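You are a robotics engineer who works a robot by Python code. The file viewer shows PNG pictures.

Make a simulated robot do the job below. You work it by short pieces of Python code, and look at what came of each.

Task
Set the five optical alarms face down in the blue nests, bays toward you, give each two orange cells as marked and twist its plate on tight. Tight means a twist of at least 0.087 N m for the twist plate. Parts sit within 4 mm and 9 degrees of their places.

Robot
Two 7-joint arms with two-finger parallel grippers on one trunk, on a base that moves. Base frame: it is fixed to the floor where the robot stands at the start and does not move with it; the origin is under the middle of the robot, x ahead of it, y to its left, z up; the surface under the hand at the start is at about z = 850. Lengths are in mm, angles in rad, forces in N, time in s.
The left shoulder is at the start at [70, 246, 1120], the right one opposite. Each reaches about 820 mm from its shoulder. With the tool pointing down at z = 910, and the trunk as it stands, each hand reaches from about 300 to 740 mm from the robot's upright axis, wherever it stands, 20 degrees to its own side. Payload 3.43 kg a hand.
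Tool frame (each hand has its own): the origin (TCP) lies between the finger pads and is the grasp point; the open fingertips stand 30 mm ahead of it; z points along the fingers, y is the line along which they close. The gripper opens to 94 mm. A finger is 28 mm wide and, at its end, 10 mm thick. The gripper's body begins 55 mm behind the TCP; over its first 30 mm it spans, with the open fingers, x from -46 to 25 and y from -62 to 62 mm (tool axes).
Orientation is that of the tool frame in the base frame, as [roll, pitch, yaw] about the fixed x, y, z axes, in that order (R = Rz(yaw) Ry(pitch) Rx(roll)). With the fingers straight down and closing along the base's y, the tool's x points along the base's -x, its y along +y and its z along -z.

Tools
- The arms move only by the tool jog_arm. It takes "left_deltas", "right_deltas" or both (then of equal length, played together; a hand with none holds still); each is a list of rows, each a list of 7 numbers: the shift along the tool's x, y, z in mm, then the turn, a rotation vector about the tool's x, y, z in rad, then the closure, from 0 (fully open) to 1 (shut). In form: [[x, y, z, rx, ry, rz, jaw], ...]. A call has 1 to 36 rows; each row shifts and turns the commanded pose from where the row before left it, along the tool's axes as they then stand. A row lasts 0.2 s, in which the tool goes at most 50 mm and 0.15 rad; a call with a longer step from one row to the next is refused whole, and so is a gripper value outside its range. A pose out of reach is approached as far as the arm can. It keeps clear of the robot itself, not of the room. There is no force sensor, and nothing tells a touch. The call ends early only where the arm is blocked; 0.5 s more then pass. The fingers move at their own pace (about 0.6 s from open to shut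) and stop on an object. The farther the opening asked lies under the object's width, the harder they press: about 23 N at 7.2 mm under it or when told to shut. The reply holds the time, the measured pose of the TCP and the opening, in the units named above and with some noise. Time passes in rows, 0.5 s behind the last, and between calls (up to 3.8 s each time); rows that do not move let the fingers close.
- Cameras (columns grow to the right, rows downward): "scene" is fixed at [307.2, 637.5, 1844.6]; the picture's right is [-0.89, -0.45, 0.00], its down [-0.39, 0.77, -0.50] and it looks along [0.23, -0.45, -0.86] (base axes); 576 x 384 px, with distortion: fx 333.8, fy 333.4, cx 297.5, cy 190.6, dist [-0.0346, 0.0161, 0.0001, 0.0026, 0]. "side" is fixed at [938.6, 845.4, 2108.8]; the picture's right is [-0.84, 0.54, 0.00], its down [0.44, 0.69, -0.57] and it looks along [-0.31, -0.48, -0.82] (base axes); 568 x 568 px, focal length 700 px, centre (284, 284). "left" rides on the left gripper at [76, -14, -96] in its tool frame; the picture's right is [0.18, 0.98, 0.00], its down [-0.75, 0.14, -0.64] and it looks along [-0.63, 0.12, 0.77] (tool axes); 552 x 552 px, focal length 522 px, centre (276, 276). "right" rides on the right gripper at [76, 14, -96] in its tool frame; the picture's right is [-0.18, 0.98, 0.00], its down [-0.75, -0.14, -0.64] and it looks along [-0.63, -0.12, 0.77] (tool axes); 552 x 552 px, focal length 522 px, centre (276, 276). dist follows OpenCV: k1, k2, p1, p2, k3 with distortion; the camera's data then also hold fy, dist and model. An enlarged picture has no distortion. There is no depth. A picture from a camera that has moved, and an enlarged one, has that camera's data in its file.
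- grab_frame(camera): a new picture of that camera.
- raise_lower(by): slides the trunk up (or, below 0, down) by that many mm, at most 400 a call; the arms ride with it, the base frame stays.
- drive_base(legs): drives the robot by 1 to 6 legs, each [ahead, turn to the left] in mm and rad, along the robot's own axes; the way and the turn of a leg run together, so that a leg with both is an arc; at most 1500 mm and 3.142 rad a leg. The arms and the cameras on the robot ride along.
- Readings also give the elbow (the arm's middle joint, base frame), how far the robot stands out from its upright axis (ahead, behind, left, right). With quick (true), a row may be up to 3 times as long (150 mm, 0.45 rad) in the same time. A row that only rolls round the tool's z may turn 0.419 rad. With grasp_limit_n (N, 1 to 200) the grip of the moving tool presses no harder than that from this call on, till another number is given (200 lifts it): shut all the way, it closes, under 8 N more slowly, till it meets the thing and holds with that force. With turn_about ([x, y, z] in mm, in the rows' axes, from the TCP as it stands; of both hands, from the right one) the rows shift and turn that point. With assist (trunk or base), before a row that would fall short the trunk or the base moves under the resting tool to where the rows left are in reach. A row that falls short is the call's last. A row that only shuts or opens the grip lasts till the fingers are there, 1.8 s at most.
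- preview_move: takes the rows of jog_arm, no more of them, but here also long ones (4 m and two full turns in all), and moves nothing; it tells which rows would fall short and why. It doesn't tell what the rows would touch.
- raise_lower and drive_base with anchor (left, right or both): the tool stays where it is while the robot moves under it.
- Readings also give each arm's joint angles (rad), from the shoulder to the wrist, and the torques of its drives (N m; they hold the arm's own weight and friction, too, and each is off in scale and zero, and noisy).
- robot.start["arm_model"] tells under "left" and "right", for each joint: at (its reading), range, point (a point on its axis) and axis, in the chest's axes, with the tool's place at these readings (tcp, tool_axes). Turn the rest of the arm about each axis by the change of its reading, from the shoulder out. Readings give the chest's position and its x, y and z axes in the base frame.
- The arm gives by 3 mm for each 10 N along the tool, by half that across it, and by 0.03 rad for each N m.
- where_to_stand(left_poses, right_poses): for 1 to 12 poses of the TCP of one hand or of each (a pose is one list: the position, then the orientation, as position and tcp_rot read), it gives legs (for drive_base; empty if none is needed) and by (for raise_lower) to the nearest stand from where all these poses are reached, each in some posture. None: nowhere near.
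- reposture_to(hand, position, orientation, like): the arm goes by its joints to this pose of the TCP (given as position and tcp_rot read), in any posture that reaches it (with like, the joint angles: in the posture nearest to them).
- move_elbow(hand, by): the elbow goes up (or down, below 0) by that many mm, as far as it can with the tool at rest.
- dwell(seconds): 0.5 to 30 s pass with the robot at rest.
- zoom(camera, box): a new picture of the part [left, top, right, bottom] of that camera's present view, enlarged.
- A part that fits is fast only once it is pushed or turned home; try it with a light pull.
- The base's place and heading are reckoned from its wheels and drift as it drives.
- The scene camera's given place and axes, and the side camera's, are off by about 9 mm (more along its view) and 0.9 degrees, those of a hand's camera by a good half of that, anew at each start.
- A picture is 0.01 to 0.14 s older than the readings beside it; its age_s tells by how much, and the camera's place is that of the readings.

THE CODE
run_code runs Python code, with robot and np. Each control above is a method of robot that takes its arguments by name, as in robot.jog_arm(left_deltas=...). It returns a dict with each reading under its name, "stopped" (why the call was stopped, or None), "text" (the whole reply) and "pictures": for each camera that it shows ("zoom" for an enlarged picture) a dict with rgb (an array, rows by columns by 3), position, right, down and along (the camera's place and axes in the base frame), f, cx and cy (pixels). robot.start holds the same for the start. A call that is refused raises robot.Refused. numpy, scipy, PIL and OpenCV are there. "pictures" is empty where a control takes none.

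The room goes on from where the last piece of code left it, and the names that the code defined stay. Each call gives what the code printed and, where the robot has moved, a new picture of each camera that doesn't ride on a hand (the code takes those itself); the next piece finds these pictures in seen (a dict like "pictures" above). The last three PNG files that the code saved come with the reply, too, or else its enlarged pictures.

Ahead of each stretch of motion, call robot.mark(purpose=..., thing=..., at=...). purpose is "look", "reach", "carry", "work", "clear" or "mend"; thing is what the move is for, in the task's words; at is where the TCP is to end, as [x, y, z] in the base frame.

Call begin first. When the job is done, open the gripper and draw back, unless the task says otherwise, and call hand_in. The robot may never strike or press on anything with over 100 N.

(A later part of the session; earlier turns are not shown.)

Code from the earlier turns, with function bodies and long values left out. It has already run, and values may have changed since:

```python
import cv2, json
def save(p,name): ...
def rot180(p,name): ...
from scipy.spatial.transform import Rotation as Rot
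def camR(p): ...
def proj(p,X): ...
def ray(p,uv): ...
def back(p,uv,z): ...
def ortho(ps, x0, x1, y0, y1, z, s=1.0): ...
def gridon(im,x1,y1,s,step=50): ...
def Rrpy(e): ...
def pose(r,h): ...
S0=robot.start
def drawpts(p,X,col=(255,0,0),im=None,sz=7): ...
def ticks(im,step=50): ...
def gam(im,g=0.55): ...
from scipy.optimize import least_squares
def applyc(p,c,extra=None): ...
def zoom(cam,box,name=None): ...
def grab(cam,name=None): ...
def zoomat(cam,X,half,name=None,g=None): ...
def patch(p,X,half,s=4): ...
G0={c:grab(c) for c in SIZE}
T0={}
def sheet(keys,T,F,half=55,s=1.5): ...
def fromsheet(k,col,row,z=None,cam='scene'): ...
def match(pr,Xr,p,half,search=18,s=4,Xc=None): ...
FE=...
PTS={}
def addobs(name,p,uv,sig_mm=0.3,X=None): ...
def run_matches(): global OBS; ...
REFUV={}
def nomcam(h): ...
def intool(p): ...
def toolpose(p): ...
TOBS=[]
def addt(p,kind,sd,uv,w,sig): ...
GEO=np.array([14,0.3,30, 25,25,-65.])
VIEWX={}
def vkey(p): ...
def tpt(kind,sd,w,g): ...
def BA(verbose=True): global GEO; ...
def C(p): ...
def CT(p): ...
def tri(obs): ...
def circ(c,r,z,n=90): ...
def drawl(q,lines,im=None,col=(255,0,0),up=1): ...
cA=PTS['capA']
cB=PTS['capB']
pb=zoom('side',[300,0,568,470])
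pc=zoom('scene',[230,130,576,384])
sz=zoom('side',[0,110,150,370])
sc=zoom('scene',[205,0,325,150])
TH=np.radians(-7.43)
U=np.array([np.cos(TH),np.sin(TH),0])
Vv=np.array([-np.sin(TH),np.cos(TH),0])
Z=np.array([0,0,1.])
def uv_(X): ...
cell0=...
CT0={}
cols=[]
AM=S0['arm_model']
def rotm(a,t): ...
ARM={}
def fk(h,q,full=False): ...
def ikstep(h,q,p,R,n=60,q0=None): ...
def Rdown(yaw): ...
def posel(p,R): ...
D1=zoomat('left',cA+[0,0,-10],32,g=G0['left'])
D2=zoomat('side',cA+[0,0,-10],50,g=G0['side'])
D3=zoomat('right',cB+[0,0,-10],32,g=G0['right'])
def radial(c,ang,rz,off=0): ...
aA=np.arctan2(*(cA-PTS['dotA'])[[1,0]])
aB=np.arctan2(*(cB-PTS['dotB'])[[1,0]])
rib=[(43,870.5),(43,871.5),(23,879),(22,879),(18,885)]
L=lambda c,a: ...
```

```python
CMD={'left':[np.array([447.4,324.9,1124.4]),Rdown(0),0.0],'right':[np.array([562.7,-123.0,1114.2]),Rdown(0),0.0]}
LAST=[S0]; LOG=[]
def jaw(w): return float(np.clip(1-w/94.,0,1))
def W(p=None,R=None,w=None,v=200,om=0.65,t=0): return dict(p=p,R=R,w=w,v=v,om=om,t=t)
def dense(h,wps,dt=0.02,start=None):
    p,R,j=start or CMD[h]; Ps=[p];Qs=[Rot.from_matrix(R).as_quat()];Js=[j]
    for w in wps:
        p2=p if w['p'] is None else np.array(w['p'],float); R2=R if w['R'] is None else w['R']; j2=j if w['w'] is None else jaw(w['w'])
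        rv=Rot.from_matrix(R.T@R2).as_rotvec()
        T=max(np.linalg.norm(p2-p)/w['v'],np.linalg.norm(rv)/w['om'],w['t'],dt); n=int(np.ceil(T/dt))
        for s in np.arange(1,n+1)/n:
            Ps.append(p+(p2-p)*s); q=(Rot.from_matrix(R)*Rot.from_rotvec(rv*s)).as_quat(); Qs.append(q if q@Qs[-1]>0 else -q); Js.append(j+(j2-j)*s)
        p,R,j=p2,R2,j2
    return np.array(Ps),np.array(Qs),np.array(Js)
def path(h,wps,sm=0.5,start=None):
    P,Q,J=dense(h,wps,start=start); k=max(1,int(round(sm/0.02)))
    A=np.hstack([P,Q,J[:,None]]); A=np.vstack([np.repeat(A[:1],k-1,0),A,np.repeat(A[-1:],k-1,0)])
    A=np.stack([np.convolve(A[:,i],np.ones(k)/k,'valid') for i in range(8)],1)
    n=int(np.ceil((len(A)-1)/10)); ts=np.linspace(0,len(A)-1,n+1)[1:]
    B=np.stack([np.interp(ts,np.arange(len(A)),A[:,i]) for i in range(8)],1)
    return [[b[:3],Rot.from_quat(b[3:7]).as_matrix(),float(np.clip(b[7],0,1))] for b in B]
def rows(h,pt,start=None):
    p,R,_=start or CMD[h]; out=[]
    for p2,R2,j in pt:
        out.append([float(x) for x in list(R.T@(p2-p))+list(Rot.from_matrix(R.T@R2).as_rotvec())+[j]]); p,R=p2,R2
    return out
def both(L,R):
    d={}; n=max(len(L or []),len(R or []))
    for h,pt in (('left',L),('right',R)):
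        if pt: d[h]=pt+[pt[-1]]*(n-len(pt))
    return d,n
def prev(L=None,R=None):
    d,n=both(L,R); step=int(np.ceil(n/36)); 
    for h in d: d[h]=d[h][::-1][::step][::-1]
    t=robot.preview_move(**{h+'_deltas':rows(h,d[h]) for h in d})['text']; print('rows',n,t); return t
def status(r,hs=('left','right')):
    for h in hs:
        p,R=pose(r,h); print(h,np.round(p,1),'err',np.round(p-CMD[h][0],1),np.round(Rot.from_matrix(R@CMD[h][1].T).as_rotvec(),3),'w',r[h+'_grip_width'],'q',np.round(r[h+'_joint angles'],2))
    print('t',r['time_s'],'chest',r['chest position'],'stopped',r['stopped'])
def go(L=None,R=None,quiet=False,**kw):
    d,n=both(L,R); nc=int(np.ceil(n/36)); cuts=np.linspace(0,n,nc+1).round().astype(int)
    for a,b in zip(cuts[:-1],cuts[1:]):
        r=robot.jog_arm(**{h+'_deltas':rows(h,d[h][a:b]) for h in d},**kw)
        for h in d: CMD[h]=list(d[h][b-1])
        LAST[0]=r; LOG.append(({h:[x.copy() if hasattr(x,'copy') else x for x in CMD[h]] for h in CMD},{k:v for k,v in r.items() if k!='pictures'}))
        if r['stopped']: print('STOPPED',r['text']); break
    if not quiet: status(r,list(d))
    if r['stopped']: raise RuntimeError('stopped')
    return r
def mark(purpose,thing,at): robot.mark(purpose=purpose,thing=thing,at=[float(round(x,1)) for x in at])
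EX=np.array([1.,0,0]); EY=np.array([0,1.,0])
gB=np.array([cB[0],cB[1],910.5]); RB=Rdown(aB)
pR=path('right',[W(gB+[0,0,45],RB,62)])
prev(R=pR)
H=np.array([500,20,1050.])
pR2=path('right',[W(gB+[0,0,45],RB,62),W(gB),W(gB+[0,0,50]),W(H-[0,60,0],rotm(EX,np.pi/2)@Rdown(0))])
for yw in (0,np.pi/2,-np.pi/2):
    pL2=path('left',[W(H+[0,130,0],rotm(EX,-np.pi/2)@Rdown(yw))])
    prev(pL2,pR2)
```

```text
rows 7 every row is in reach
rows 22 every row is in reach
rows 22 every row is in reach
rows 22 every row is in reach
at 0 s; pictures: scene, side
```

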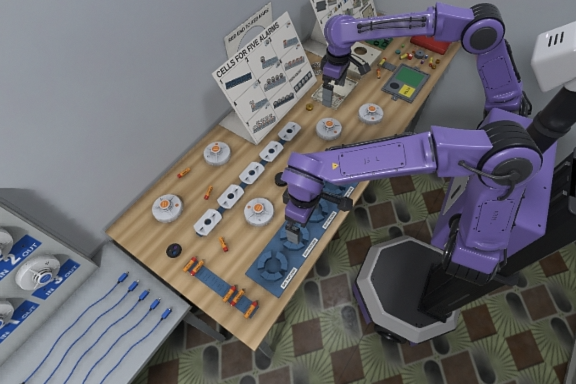

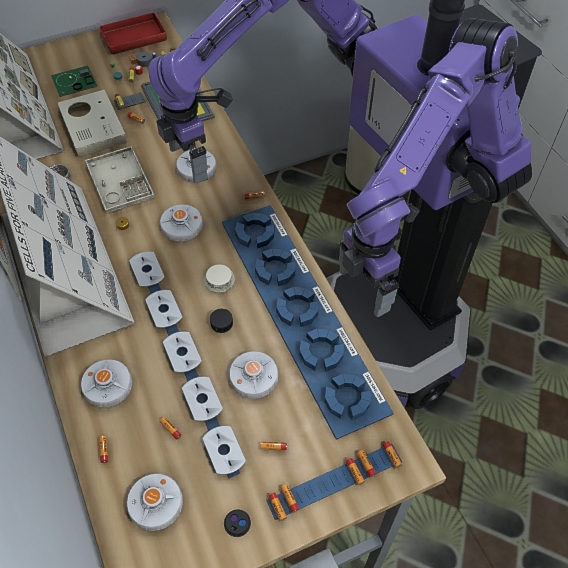

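```python
mark('reach','optical alarm',gB)
r=go(R=path('right',[W(gB+[0,0,32],RB,62)]))
g1=grab('right','a.png'); print(toolpose(g1)[0])
z1=zoomat('right',cB+[0,0,-8],45,g=g1)
save(drawl(C(z1),L(cB,aB)),'b.png')
```

```text
right [ 580.6 -173.   943.4] err [-2.5  0.4  0.9] [-0.001  0.004 -0.001] w 62.0 q [ 2.35 -0.09  0.11  1.39  0.29 -1.13  0.84]
t 2.1 chest [1.0, -0.1, 1119.1] stopped None
[ 581.27178642 -173.70539488  942.96834552]
at 2 s; pictures: scene, side, a.png, b.png
```

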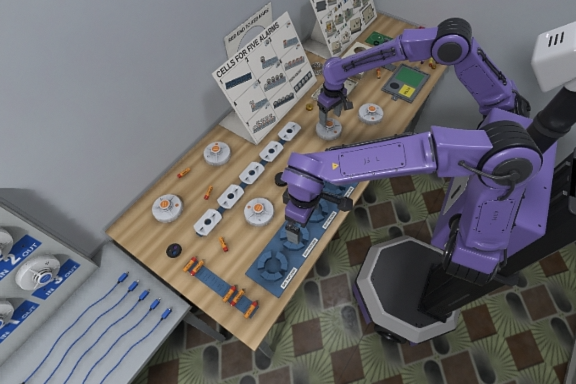

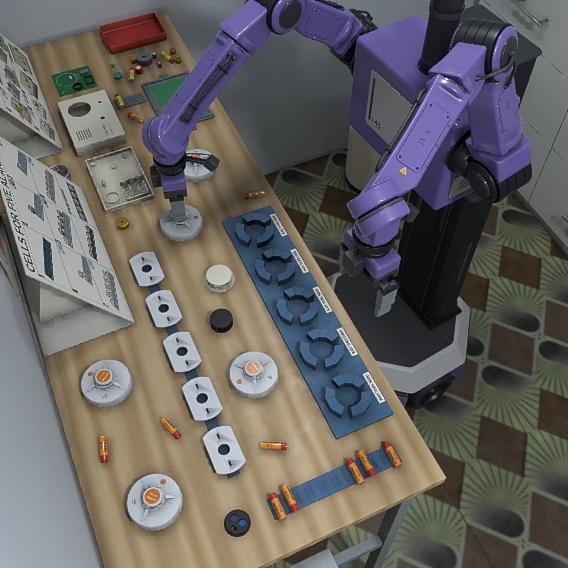

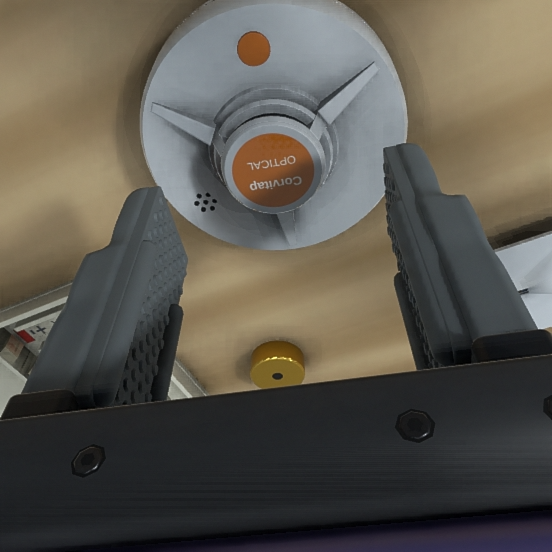

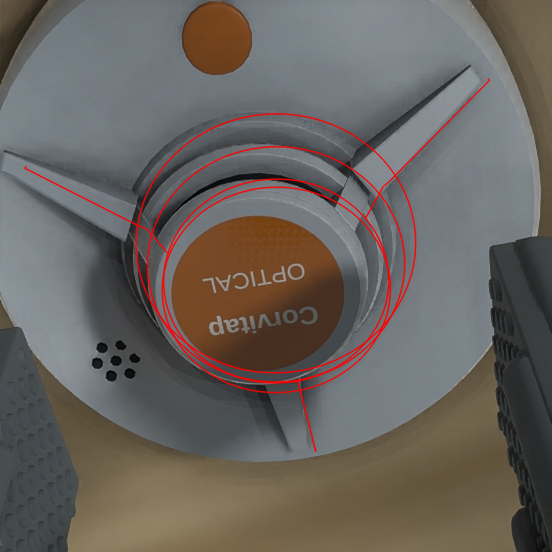

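```python
def seefeat(n,cam,g=None,search=8,thr=0.7,half=None,ref=None):
    k,rc,_,hf,_=FE[n]; half=half or hf; pr=T0[k,rc]; X=back(C(pr),REFUV[n],PTS[n][2])
    z=zoomat(cam,PTS[n],half+search+6,g=g)
    if z is None: print(n,'not in view'); return
    Y,v=match(pr,X,z,half,search)
    print(n,cam,np.round(Y-PTS[n],1),round(v,2))
    if v>thr: addobs(n,z,proj(C(z),Y),0.25)
for n in ('capB','dotB','sndB','gold'): seefeat(n,'right',g1,half=4 if n=='gold' else None)
FZ2=[zoom('right',b) for b in ([105,175,225,295],[340,135,460,255])]
ims=[drawpts(dict(CT(z)),[tpt(k,s,62,GEO) for k in('near','far') for s in(-1,1)],im=gam(z['rgb'])) for z in FZ2]
save(ticks(np.hstack(ims)),'a.png')
sd=BA()
for n in ('capB','dotB','capA','pl1','pl5','lab1'): print(n,np.round(PTS[n],1),np.round(sd[n],1))
print(VIEWX)
```

```text
capB right [-1.8 -2.2  0. ] 0.68
dotB right [-1.6 -2.5  0. ] 0.95
sndB right [-1.8 -2.  -0. ] 0.83
gold right [-2.5 -1.7  0. ] 0.96
tool right far 1 [-0.  -4.8]
cost 17.31286493762923 195 111
scene [ 0.42 -0.03 -0.17] [0.3 7.7 3.1] sd [0.12 0.12 0.09] [2.5 2.6 2.4]
side [ 0.22 -0.17 -0.64] [-4.2  0.   1.9] sd [0.11 0.14 0.1 ] [3.8 3.1 3.3]
left [-0.02 -0.08 -0.  ] [ 4.8 -1.5 -1.7] sd [0.14 0.09 0.06] [0.2 0.5 1.4]
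right [ 0.36 -0.12  0.01] [ 0.  -0.6 -8. ] sd [0.15 0.13 0.07] [0.4 0.6 1.5]
geo [ 13.71   0.56  29.99  23.82  21.64 -63.52]
capB [ 582.1 -174.7  888.4] [1.1 0.9 2. ]
dotB [ 549.5 -161.7  870.7] [1.1 1.  2. ]
capA [640.3 254.3 888.4] [1.2 0.7 2. ]
pl1 [768.  362.7 864.9] [1.5 0.9 2. ]
pl5 [708.2 -92.6 864.8] [1.3 0.8 2. ]
lab1 [451.5 403.9 857.4] [1.1 0.9 2.1]
{('left', np.float64(371.9), np.float64(310.9), np.float64(1221.1), np.float64(0.6302), np.float64(0.1189), np.float64(-0.7672)): array([ 4.26093806e-04, -1.64895856e-04,  3.43015886e-04,  2.42377810e-02,
       -4.82224938e-01, -6.29234934e-02]), ('right', np.float64(486.6), np.float64(-108.1), np.float64(1209.7), np.float64(0.6315), np.float64(-0.1183), np.float64(-0.7663)): array([-1.19407826e-04, -6.85044198e-04,  5.96730529e-05, -6.41488365e-01,
        1.59800627e-01, -1.25128029e-01]), ('right', np.float64(516.3), np.float64(-132.4), np.float64(1039.2), np.float64(0.5385), np.float64(-0.345), np.float64(-0.7687)): array([-1.54929565e-04,  4.72373019e-04,  3.56049011e-05,  9.30911984e-01,
        1.01993677e-01, -4.00695920e-02])}
at 2 s; pictures: a.png
```

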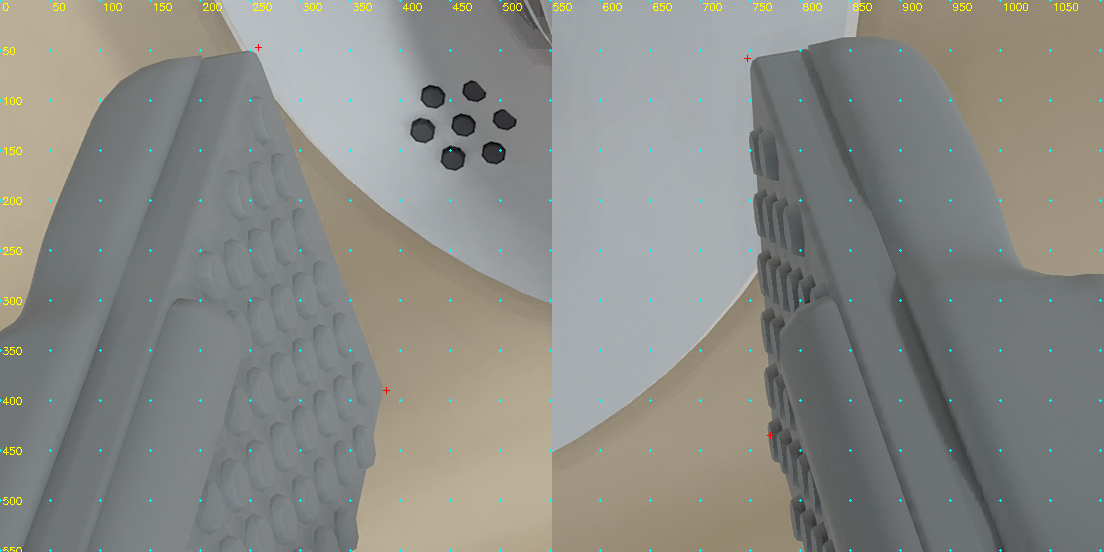

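```python
TOBS[:]=[t for t in TOBS if not(t[0]['cam']=='right' and t[1]=='far' and t[2]==1)]
addt(FZ2[0],'near',-1,(255,49),62,3); addt(FZ2[0],'far',-1,(383,390),62,3); addt(FZ2[1],'near',1,(198,57),62,3)
seefeat('capB','right',g1,thr=0.6)
sd=BA()
def totool(p,X):
    q=C(p); t=CT(p); return t['position']+((np.asarray(X,float)-q['position'])@camR(q).T)@camR(t)
def toworld(p,X):
    q=C(p); t=CT(p); return q['position']+((np.asarray(X,float)-t['position'])@camR(t).T)@camR(q)
print(PTS['capB'],totool(g1,PTS['capB']),totool(g1,PTS['dotB']))
d=totool(g1,PTS['capB'])-[0,0,21.5]
gB2=CMD['right'][0]+CMD['right'][1]@d; print(gB2)
mark('reach','optical alarm',gB2)
r=go(R=path('right',[W(gB2+[0,0,14],w=56,v=100),W(gB2,v=60)],sm=0.3))
r=go(R=[[gB2,CMD['right'][1],1.0]])
g2=grab('right','a.png')
zoomat('side',cB+[0,0,10],65,'b.png')
```

```text
capB right [-0.  -0.3  0. ] 0.68
cost 10.341078776865633 201 111
scene [ 0.43 -0.03 -0.16] [0.5 7.7 2.4] sd [0.12 0.12 0.09] [2.4 2.6 2.3]
side [ 0.21 -0.17 -0.63] [-4.  -0.4  1.2] sd [0.11 0.14 0.1 ] [3.7 3.  3.2]
left [-0.02 -0.07 -0.  ] [ 4.8 -1.3 -2.2] sd [0.14 0.09 0.06] [0.2 0.5 1.1]
right [ 0.33 -0.17  0.06] [ 0.2 -0.5 -8.6] sd [0.14 0.13 0.07] [0.4 0.5 1.1]
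geo [ 13.67   0.78  30.01  23.69  21.79 -63.79]
[ 581.91944888 -174.81149478  888.79687969] [-0.99076287 -1.59781255 54.2793261 ] [34.01756892 -1.62460053 72.15491328]
[ 583.41708106 -175.28946645  909.7206739 ]
right [ 582.3 -177.4  910.7] err [-1.1 -2.1  1. ] [-0.     0.003 -0.001] w 56.1 q [ 2.29 -0.09  0.1   1.39  0.27 -1.05  0.81]
t 3.8 chest [1.1, -0.2, 1119.1] stopped None
right [ 582.7 -175.3  912.1] err [-0.7 -0.   2.4] [-0.001  0.002 -0.001] w 37.8 q [ 2.29 -0.09  0.1   1.38  0.27 -1.05  0.81]
t 4.4 chest [0.4, -0.4, 1119.1] stopped None
at 4 s; pictures: scene, side, a.png, b.png
```

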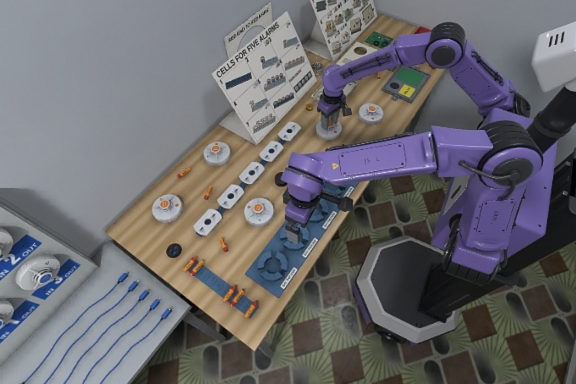

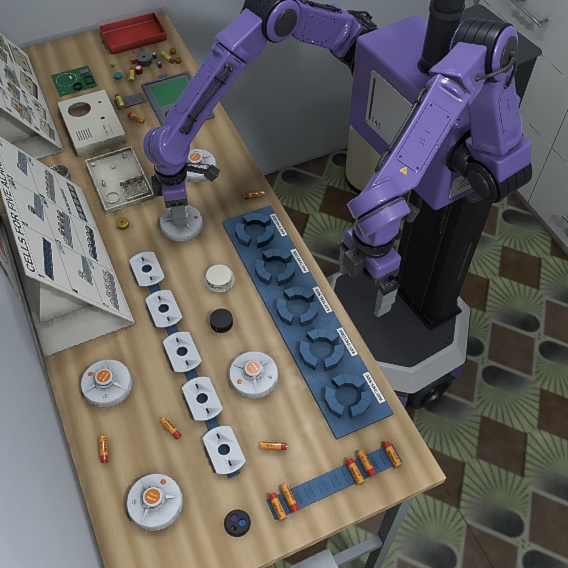

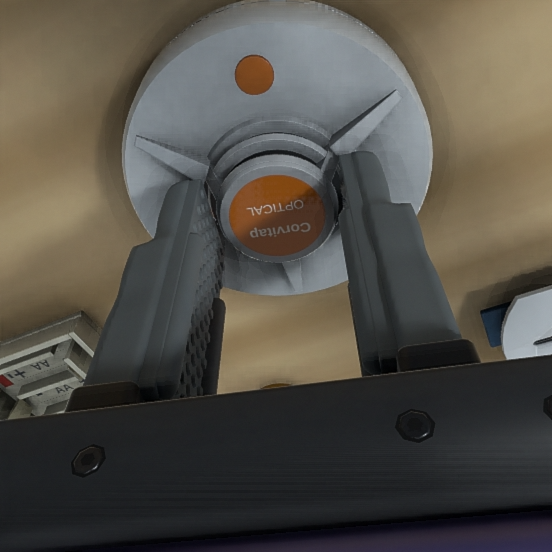

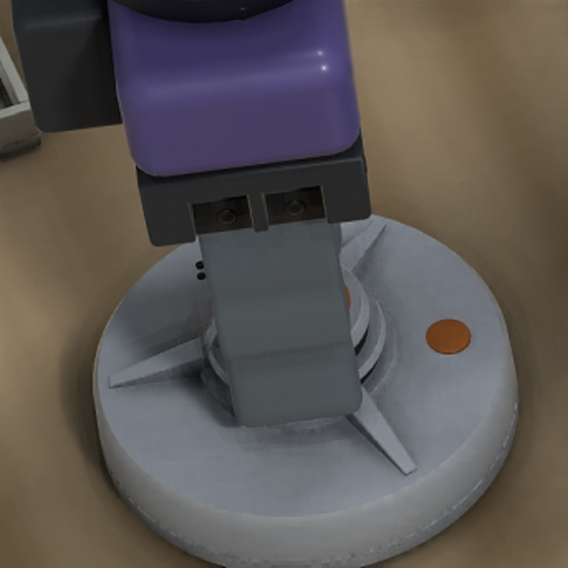

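```python
print(toolpose(g2)[0])
zg2=zoom('right',[115,0,435,320])
mark('carry','optical alarm',H-[0,60,0])
r=go(R=path('right',[W(gB2+[0,0,45],v=90)],sm=0.4))
zg3=zoom('right',[115,0,435,320])
save(np.hstack([zg2['rgb'],zg3['rgb']]),'a.png')
print(r['right_joint torques'],LOG[-2][1]['right_joint torques'],LOG[-4][1]['right_joint torques'])
```

```text
[ 582.63132926 -176.2238788   913.70907691]
right [ 583.1 -175.5  956.3] err [-0.3 -0.2  1.6] [ 0.002  0.003 -0.001] w 0.0 q [ 2.37 -0.09  0.11  1.38  0.3  -1.16  0.84]
t 6.0 chest [0.0, 0.3, 1120.1] stopped None
[16.36, 2.56, 0.65, -7.33, -0.03, 0.06, 0.05] [15.64, 2.44, 0.9, -5.84, 0.07, 0.13, 0.04] [16.26, 3.42, 0.95, -7.3, 0.0, 0.04, -0.01]
at 6 s; pictures: scene, side, a.png
```

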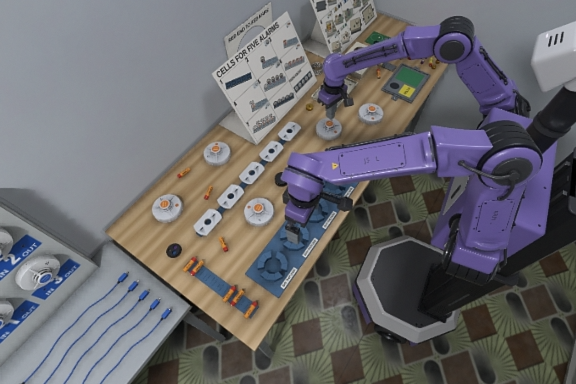

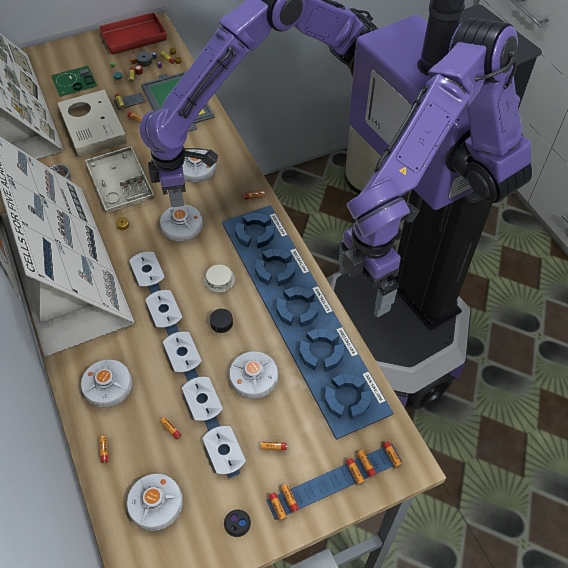

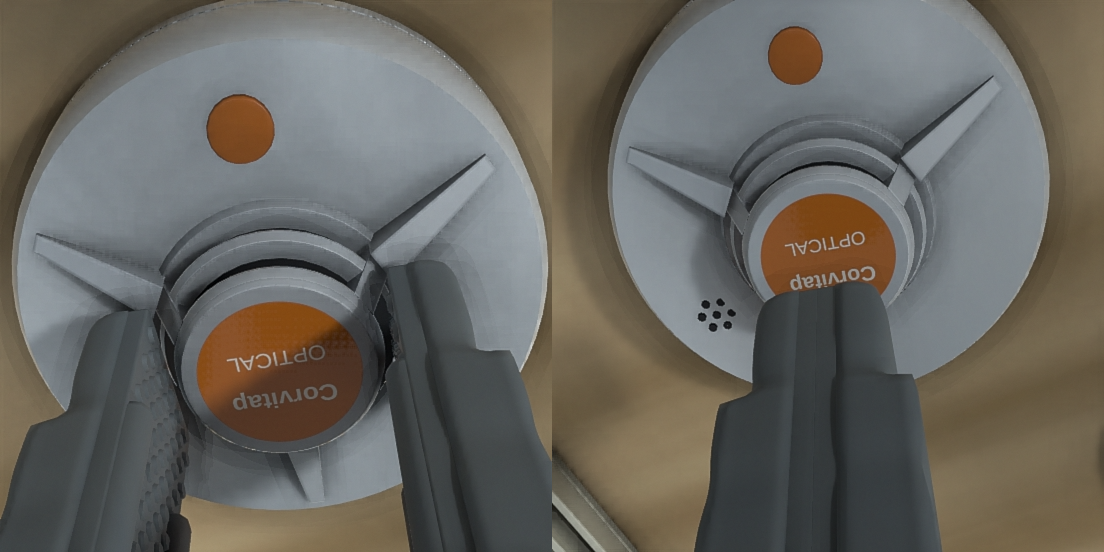

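```python
for c,l in LOG: print(l['time_s'],l['right_position'],l['right_grip_width'],l['right_joint torques'],l['right_joint angles'], np.round(fk('right',l['right_joint angles'])[0]+l['chest position'],1))
def orange_blobs(p,amin=200):
    hsv=cv2.cvtColor(np.ascontiguousarray(p['rgb']),cv2.COLOR_RGB2HSV)
    m=((hsv[...,0]>3)&(hsv[...,0]<17)&(hsv[...,1]>150)&(hsv[...,2]>50)).astype(np.uint8)
    cs,_=cv2.findContours(m,cv2.RETR_EXTERNAL,cv2.CHAIN_APPROX_NONE)
    cs=[c for c in cs if cv2.contourArea(c)>amin]; cs.sort(key=lambda c:-cv2.contourArea(c)); return [c[:,0,:]+0.5 for c in cs]
def fitcirc(P):
    P=np.asarray(P)[:,:2]; c=P.mean(0); f=lambda x:np.hypot(P[:,0]-x[0],P[:,1]-x[1])-x[2]
    s=least_squares(f,[c[0],c[1],np.linalg.norm(P-c,axis=1).mean()],loss='cauchy',f_scale=0.15); return s.x,np.median(np.abs(s.fun))
for nm,p,z0 in (('z1',z1,54.3),('zg2',zg2,24),('zg3',zg3,67)):
    b=orange_blobs(p)
    print(nm,[(np.round(fitcirc(back(CT(p),c,z))[0],2),round(fitcirc(back(CT(p),c,z))[1],2)) for c,z in zip(b[:2],(z0,z0+17.8))])
    print('   world',[np.round(fitcirc(back(C(p),c,z))[0],2) for c,z in zip(b[:2],(888.8,871))])
zz=zoom('right',[150,40,330,220],'a.png')
```

```text
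2.1 [580.6, -173.0, 943.4] 62.0 [16.26, 3.42, 0.95, -7.3, 0.0, 0.04, -0.01] [2.351, -0.093, 0.11, 1.389, 0.288, -1.127, 0.84] [ 583.  -173.   942.7]
3.8 [582.3, -177.4, 910.7] 56.1 [16.5, 2.25, 0.58, -6.98, -0.02, 0.14, 0.03] [2.286, -0.094, 0.099, 1.388, 0.267, -1.051, 0.808] [ 583.3 -176.   909.5]
4.4 [582.7, -175.3, 912.1] 37.8 [15.64, 2.44, 0.9, -5.84, 0.07, 0.13, 0.04] [2.286, -0.094, 0.098, 1.384, 0.267, -1.054, 0.808] [ 583.7 -176.7  910.6]
6.0 [583.1, -175.5, 956.3] 0.0 [16.36, 2.56, 0.65, -7.33, -0.03, 0.06, 0.05] [2.372, -0.086, 0.11, 1.384, 0.298, -1.159, 0.845] [ 582.7 -174.9  956.3]
z1 [(array([ 2.01, -2.36, 10.72]), np.float64(1.69)), (array([33.65, -1.45,  5.13]), np.float64(0.04))]
   world [array([ 581.7 , -174.91,   13.38]), array([ 549.75, -161.87,    5.13])]
zg2 [(array([ 0.56, -0.14, 13.5 ]), np.float64(0.84)), (array([35.36,  0.18,  5.15]), np.float64(0.06))]
   world [array([ 582.53, -176.49,   13.61]), array([ 550.02, -163.21,    5.18])]
zg3 [(array([ 0.67, -0.79, 13.38]), np.float64(0.08)), (array([35.22, -0.76,  5.05]), np.float64(0.06))]
   world [array([ 580.85, -176.25,   13.48]), array([ 548.47, -163.29,    5.09])]
at 6 s; pictures: a.png
```

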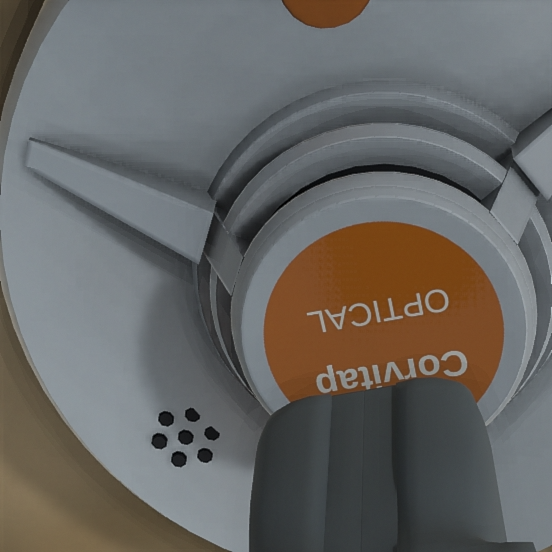

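```python
g3=grab('right')
ra=zoomat('left',np.array(radial(cA,aA,[(33,875)])[0]),17,g=G0['left'])
cBn=np.array([580.85,-176.25,888.8])
rb=zoomat('right',np.array(radial(cBn,aB+2*np.pi/3,[(33,875)])[0]),17,g=g3)
rc=zoomat('right',np.array(radial(cBn,aB+4*np.pi/3,[(33,875)])[0]),17,g=g3)
def con(im):
    g=cv2.cvtColor(im,cv2.COLOR_RGB2GRAY).astype(float); lo,hi=np.percentile(g,[0.5,99.8]); g=np.clip((g-lo)/(hi-lo),0,1)*255
    return np.repeat(g[...,None],3,2).astype(np.uint8)
save(ticks(np.hstack([con(p['rgb']) for p in (ra,rb,rc)])),'a.png')
```

```text
at 6 s; pictures: a.png
```

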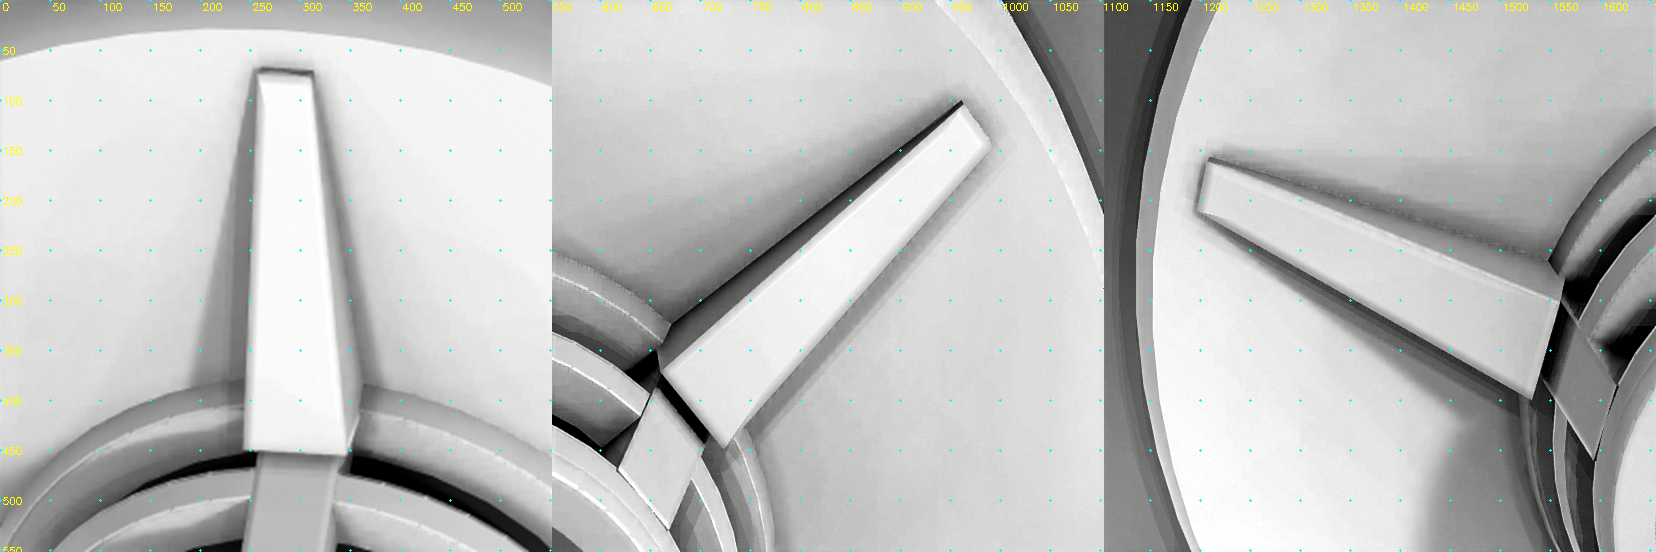

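```python
b3=orange_blobs(zg3); cB3=np.r_[fitcirc(back(C(zg3),b3[0],888.8))[0][:2],888.8]; dB3=fitcirc(back(C(zg3),b3[1],871.0))[0][:2]
aB3=np.arctan2(*(cB3[:2]-dB3)[::-1]); print(cB3,np.degrees(aB3))
cA=PTS['capA']; aA=np.arctan2(*(cA-PTS['dotA'])[[1,0]])
dat=[(ra,0,0,[(245,450),(347,456),(260,72),(311,74),(362,385)]),(rb,1,1,[(110,372),(173,448),(412,104),(439,144),(119,324)]),(rc,1,2,[(456,301),(428,398),(109,162),(96,211),(444,261)])]
def f(x):
    r=[]
    for p,i,k,uv in dat:
        c=(cA,cB3)[i]; a=(aA,aB3)[i]+x[9+i]+k*2*np.pi/3; q=C(p)
        for (rr,zz_,hw),us in (((x[0],x[1],x[2]),uv[:2]),((x[3],x[4],x[5]),uv[2:4]),((x[6],x[7],x[8]),uv[4:])):
            for u in us:
                e=[proj(q,radial(c,a,[(rr,zz_)],s*hw)[0])-u for s in(-1,1)]; r+=list(min(e,key=np.linalg.norm))
    return np.array(r)
s=least_squares(f,[22,879,3,43,871,1.6,23,872,3,0,0]); print(np.round(s.x,2),np.round(s.fun,1))
```

```text
[ 580.85310731 -176.24789009  888.8       ] -21.806745360995052
[ 2.2020e+01  8.7894e+02  3.2000e+00  4.4540e+01  8.7133e+02  1.5600e+00
  2.3550e+01  8.7409e+02  3.7300e+00 -4.0000e-02 -0.0000e+00] [ -5.9 -10.9  -4.   -9.2   2.2  -7.5   2.8  -5.5   3.   -1.6  -1.8   5.1
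  -2.2   6.1  -1.1   7.4   0.6   7.9  -1.2   2.5   1.    8.1   1.6   5.9
  -2.9   4.8   0.2   3.3  -1.9   1.3]
at 6 s; pictures: none, as the robot has not moved
```

```python
TILT=np.radians(5.5)
p0,R0,_=CMD['right']
Rg=R0@rotm(EY,TILT); tip=p0+R0@np.array([0.75-39,-0.8,85.6]); pg=tip-30*Rg[:,2]
print(pg,Rg[:,2])
mark('mend','optical alarm',pg)
r=go(R=path('right',[W(pg-Rg[:,2]*28,Rg,22,v=120),W(pg,v=55)],sm=0.35))
g4=grab('right','a.png'); print(toolpose(g4)[0],r['right_joint torques'])
zoomat('side',cB3+[20,-8,-10],60,'b.png'); zoom('right',[170,30,390,250],'c.png')
```

```text
[ 621.34599723 -191.20592297  898.98255985] [-0.08908405  0.03536156 -0.9953962 ]
right [ 622.4 -192.3  901.3] err [ 1.1 -1.1  2.3] [-0.002  0.001 -0.   ] w 21.9 q [ 2.08 -0.04  0.1   1.04  0.34 -1.32  0.85]
t 7.7 chest [0.0, 0.3, 1120.2] stopped None
[ 620.84755832 -191.53750834  900.44448136] [17.39, 2.22, 1.03, -6.96, -0.13, 0.26, -0.02]
at 8 s; pictures: scene, side, a.png, b.png, c.png
```

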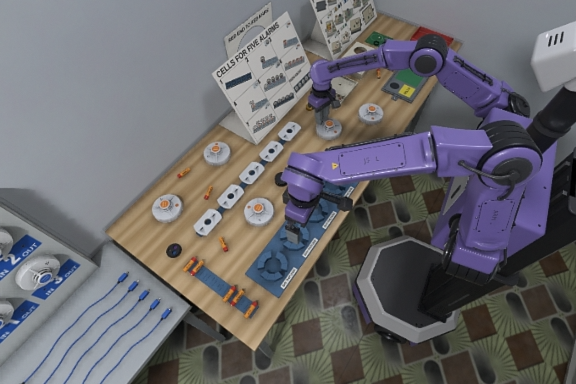

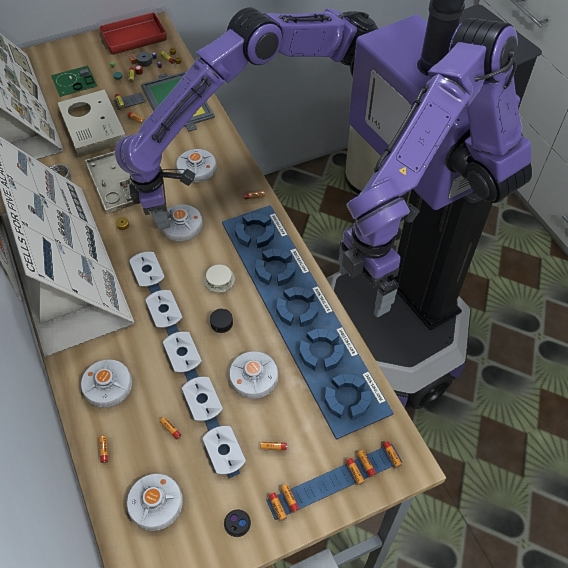

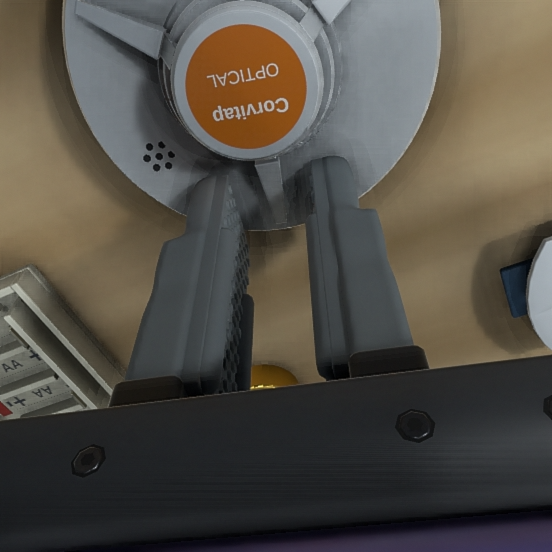

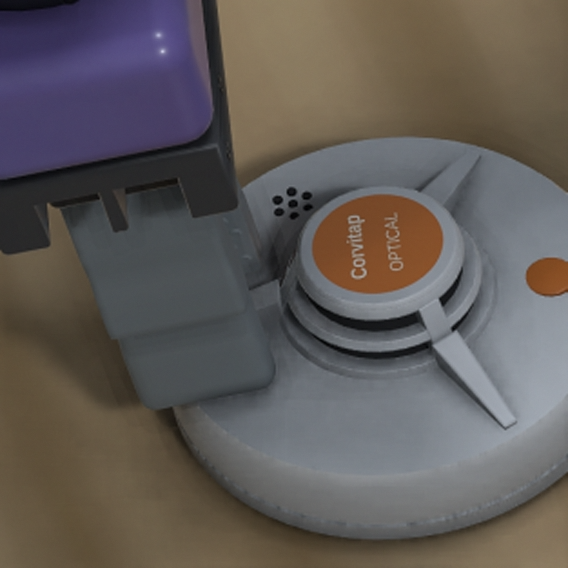

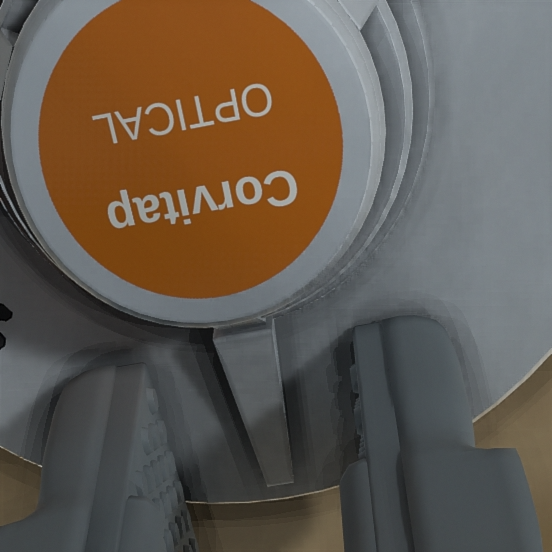

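```python
RL=13.43
def fitcirc3(q,uv,R,n,X0):
    # circle of radius R with normal n; returns centre
    n=np.asarray(n,float); d=ray(q,uv)
    def f(c):
        t=((c-q['position'])@n)/(d@n); P=q['position']+d*t[:,None]; return np.linalg.norm(P-c,axis=1)-R
    s=least_squares(f,X0,loss='cauchy',f_scale=0.1); return s.x,np.median(np.abs(s.fun))
z4=zoom('right',[150,0,350,200]); b=orange_blobs(z4)[0]
c4,e=fitcirc3(C(z4),b,RL,Z,cB3); print(c4,e)
tipw=toworld(z4,[0,0,30]); print('tip',tipw,'rel',tipw-c4,np.hypot(*(tipw-c4)[:2]))
for p in (zg3,T0['capB','right'],D3,D1):
    print(fitcirc3(C(p),orange_blobs(p)[0],RL,Z,cB3 if p['cam']=='right' else cA))
```

```text
[ 581.53456151 -175.31397561  890.41772854] 0.019038268673278402
tip [ 618.1782566  -190.53898855  870.58015839] rel [ 36.64369509 -15.22501294 -19.83757015] 39.68074355597123
(array([ 580.56220474, -176.05656785,  889.54036626]), np.float64(0.08297638375221261))
(array([ 582.60254732, -175.28815272,  886.07107842]), np.float64(0.04976045051602096))
(array([ 580.95683392, -174.15305515,  891.46945383]), np.float64(0.026168309553870728))
(array([638.64332317, 255.19690474, 891.1309704 ]), np.float64(0.035306430561435675))
at 8 s; pictures: 243_zoom.png
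```

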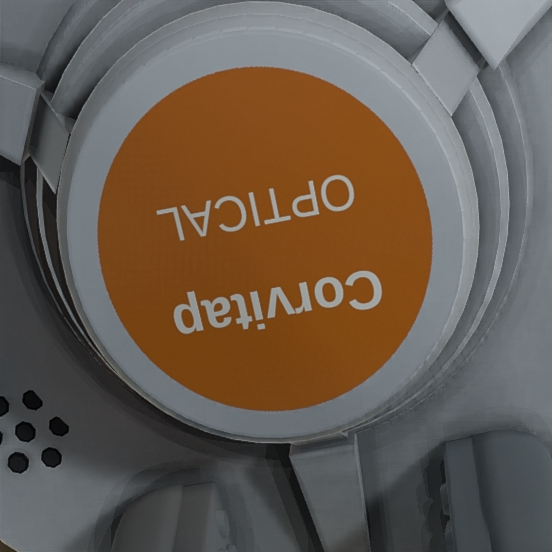

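```python
r=go(R=[[pg,Rg,1.0]]); print(r['right_joint torques'])
za=zoom('right',[50,0,450,400])
mark('carry','optical alarm',H-[0,60,0])
r=go(R=path('right',[W(pg+[0,0,30],v=60)],sm=0.4)); print(r['right_joint torques'])
zb=zoom('right',[50,0,450,400])
save(np.hstack([za['rgb'],zb['rgb']]),'a.png')
zoomat('side',cB3+[10,-4,15],70,'b.png')
```

```text
right [ 622.4 -192.1  901.5] err [ 1.1 -0.9  2.5] [-0.002  0.001 -0.   ] w 4.7 q [ 2.08 -0.04  0.1   1.04  0.34 -1.32  0.85]
t 8.6 chest [-0.4, 0.5, 1120.1] stopped None
[17.17, 1.68, 0.98, -6.11, -0.08, 0.07, 0.0]
right [ 622.2 -191.9  930.1] err [ 0.9 -0.7  1.1] [-0.001 -0.002 -0.001] w 4.7 q [ 2.13 -0.03  0.1   1.05  0.36 -1.38  0.87]
t 10.0 chest [0.0, 0.4, 1120.1] stopped None
[19.11, 2.49, 1.4, -7.59, 0.06, -0.01, 0.04]
at 10 s; pictures: scene, side, a.png, b.png
```

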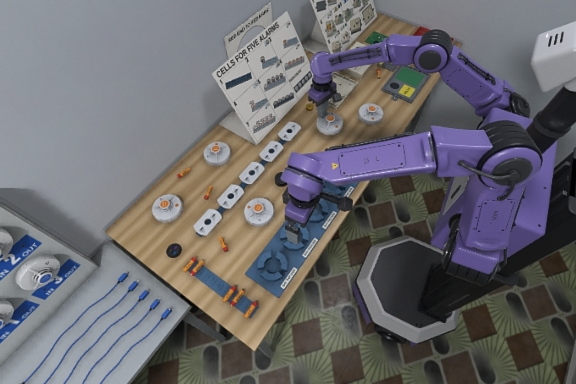

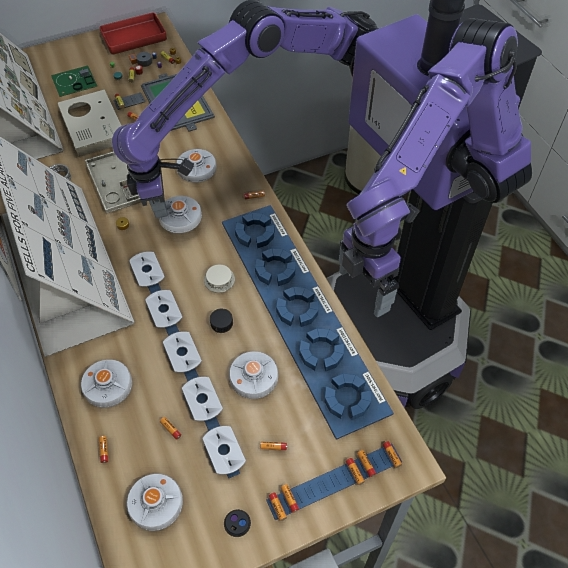

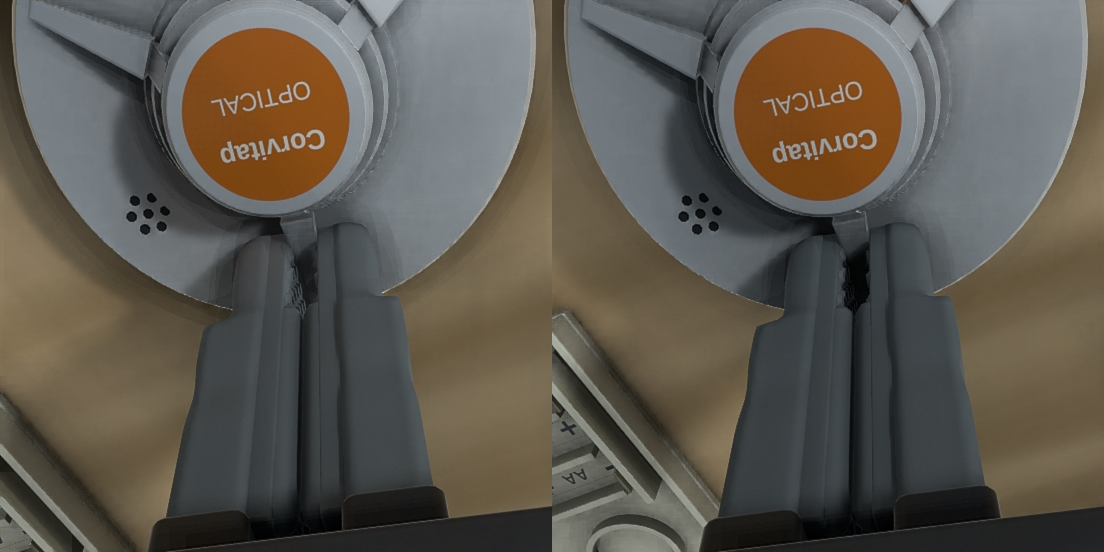

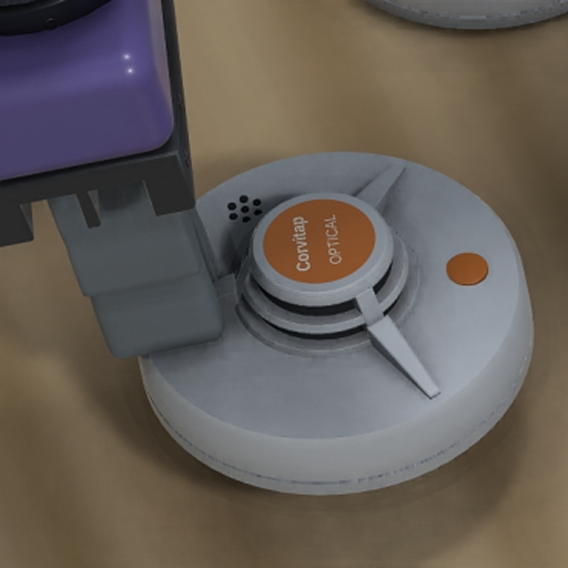

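```python
def frame(ex,ez): ex=np.array(ex,float); ez=np.array(ez,float); return np.stack([ex,np.cross(ez,ex),ez],1)
Ra=rotm(Z,aB3); oa=np.array([581.2,-175.8,850.])
RA_T=Rg.T@Ra; OA_T=Rg.T@(oa-np.array([621.7,-191.8,901.0])); print(OA_T,np.round(RA_T,3))
H=np.array([500,20,1060.])
RaH=frame(-Z,-EY); RgH=RaH@RA_T.T; pgH=H-RgH@OA_T; print(pgH)
pR=path('right',[W(CMD['right'][0]+[-15,20,40],v=150),W(pgH,RgH,v=150,om=0.6)],sm=0.6)
RlH=rotm(EX,-np.pi/2)@Rdown(0)
pL=path('left',[W(H+[-30,90,10],RlH,t=3.0)],sm=0.6)
if prev(pL,pR).startswith('every'):
    mark('carry','optical alarm',pgH)
    r=go(pL,pR)
    gl=grab('left','a.png'); gr=grab('right','b.png'); zoomat('scene',H,80,'c.png')
```

```text
[38.45728493 -0.07093224 54.93889519] [[-0.995 -0.003  0.096]
 [-0.003  1.     0.   ]
 [-0.096 -0.    -0.995]]
[ 500.18975067  -31.         1016.45446068]
rows 21 every row is in reach
left [ 470.   110.5 1071.2] err [-0.   0.5  1.2] [ 0.002 -0.    -0.001] w 94.2 q [ 2.49  0.55  0.17  1.93  1.52 -1.48 -0.45]
right [ 501.1  -31.4 1016.9] err [ 0.9 -0.4  0.4] [0.003 0.002 0.001] w 4.7 q [ 2.02  0.6   0.61  1.74  1.37 -1.24  0.98]
t 14.7 chest [0.1, 0.1, 1119.8] stopped None
at 15 s; pictures: scene, side, a.png, b.png, c.png
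```

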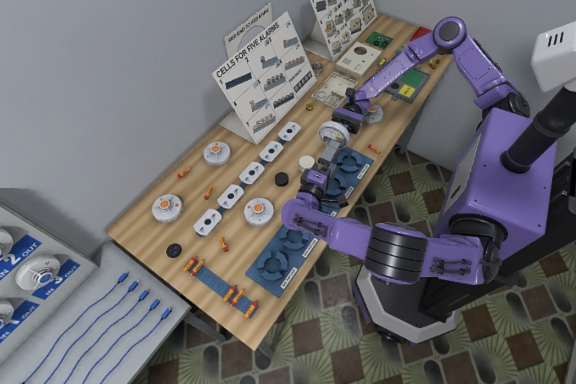

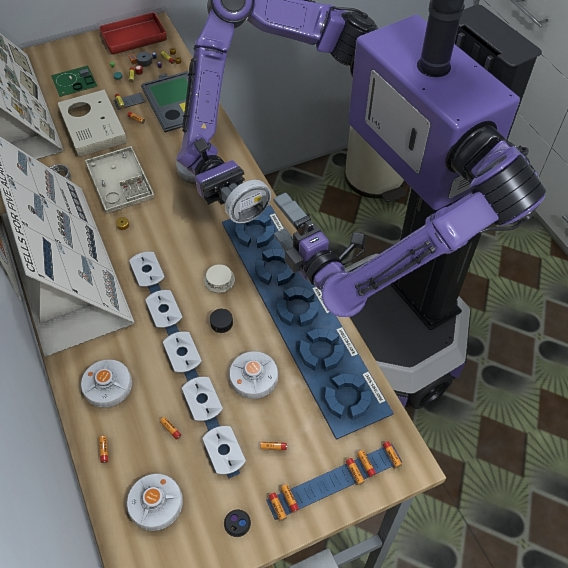

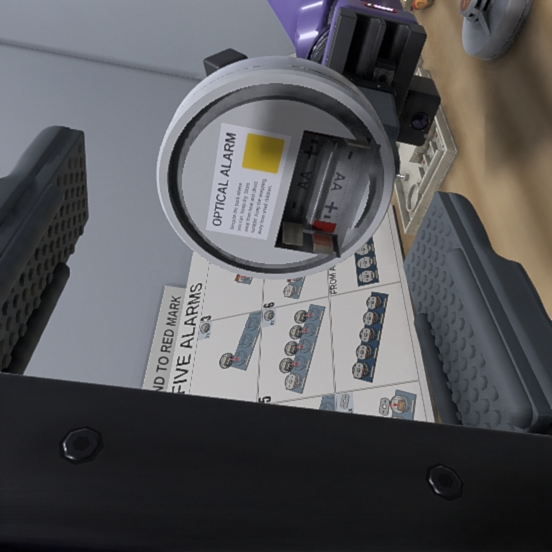

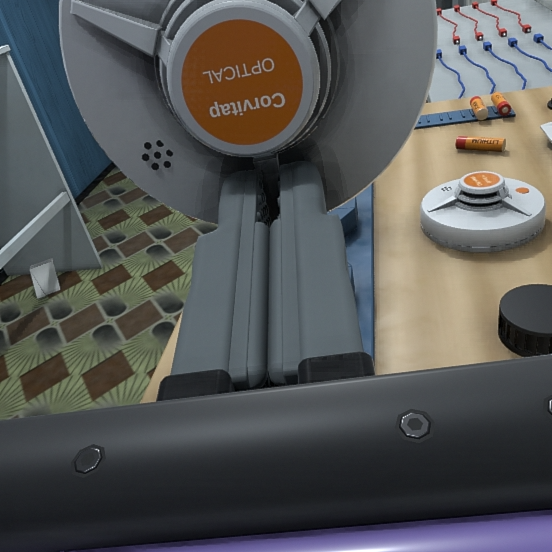

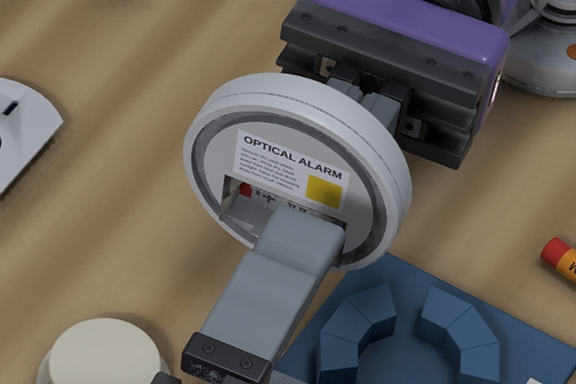

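```python
BL=zoom('left',[150,40,410,300]); BL2=zoom('left',[265,120,405,260]); BS=zoomat('side',H,60); BC=zoomat('scene',H,60)
up=lambda im,k=2: cv2.resize(im,None,fx=k,fy=k,interpolation=cv2.INTER_CUBIC)
save(ticks(up(gam(BL['rgb'],0.75)),100),'a.png'); save(ticks(up(gam(BL2['rgb'],0.6)),100),'b.png'); save(ticks(up(gam(BS['rgb'],0.7)),100),'c.png')
```

```text
at 15 s; pictures: a.png, b.png, c.png
```

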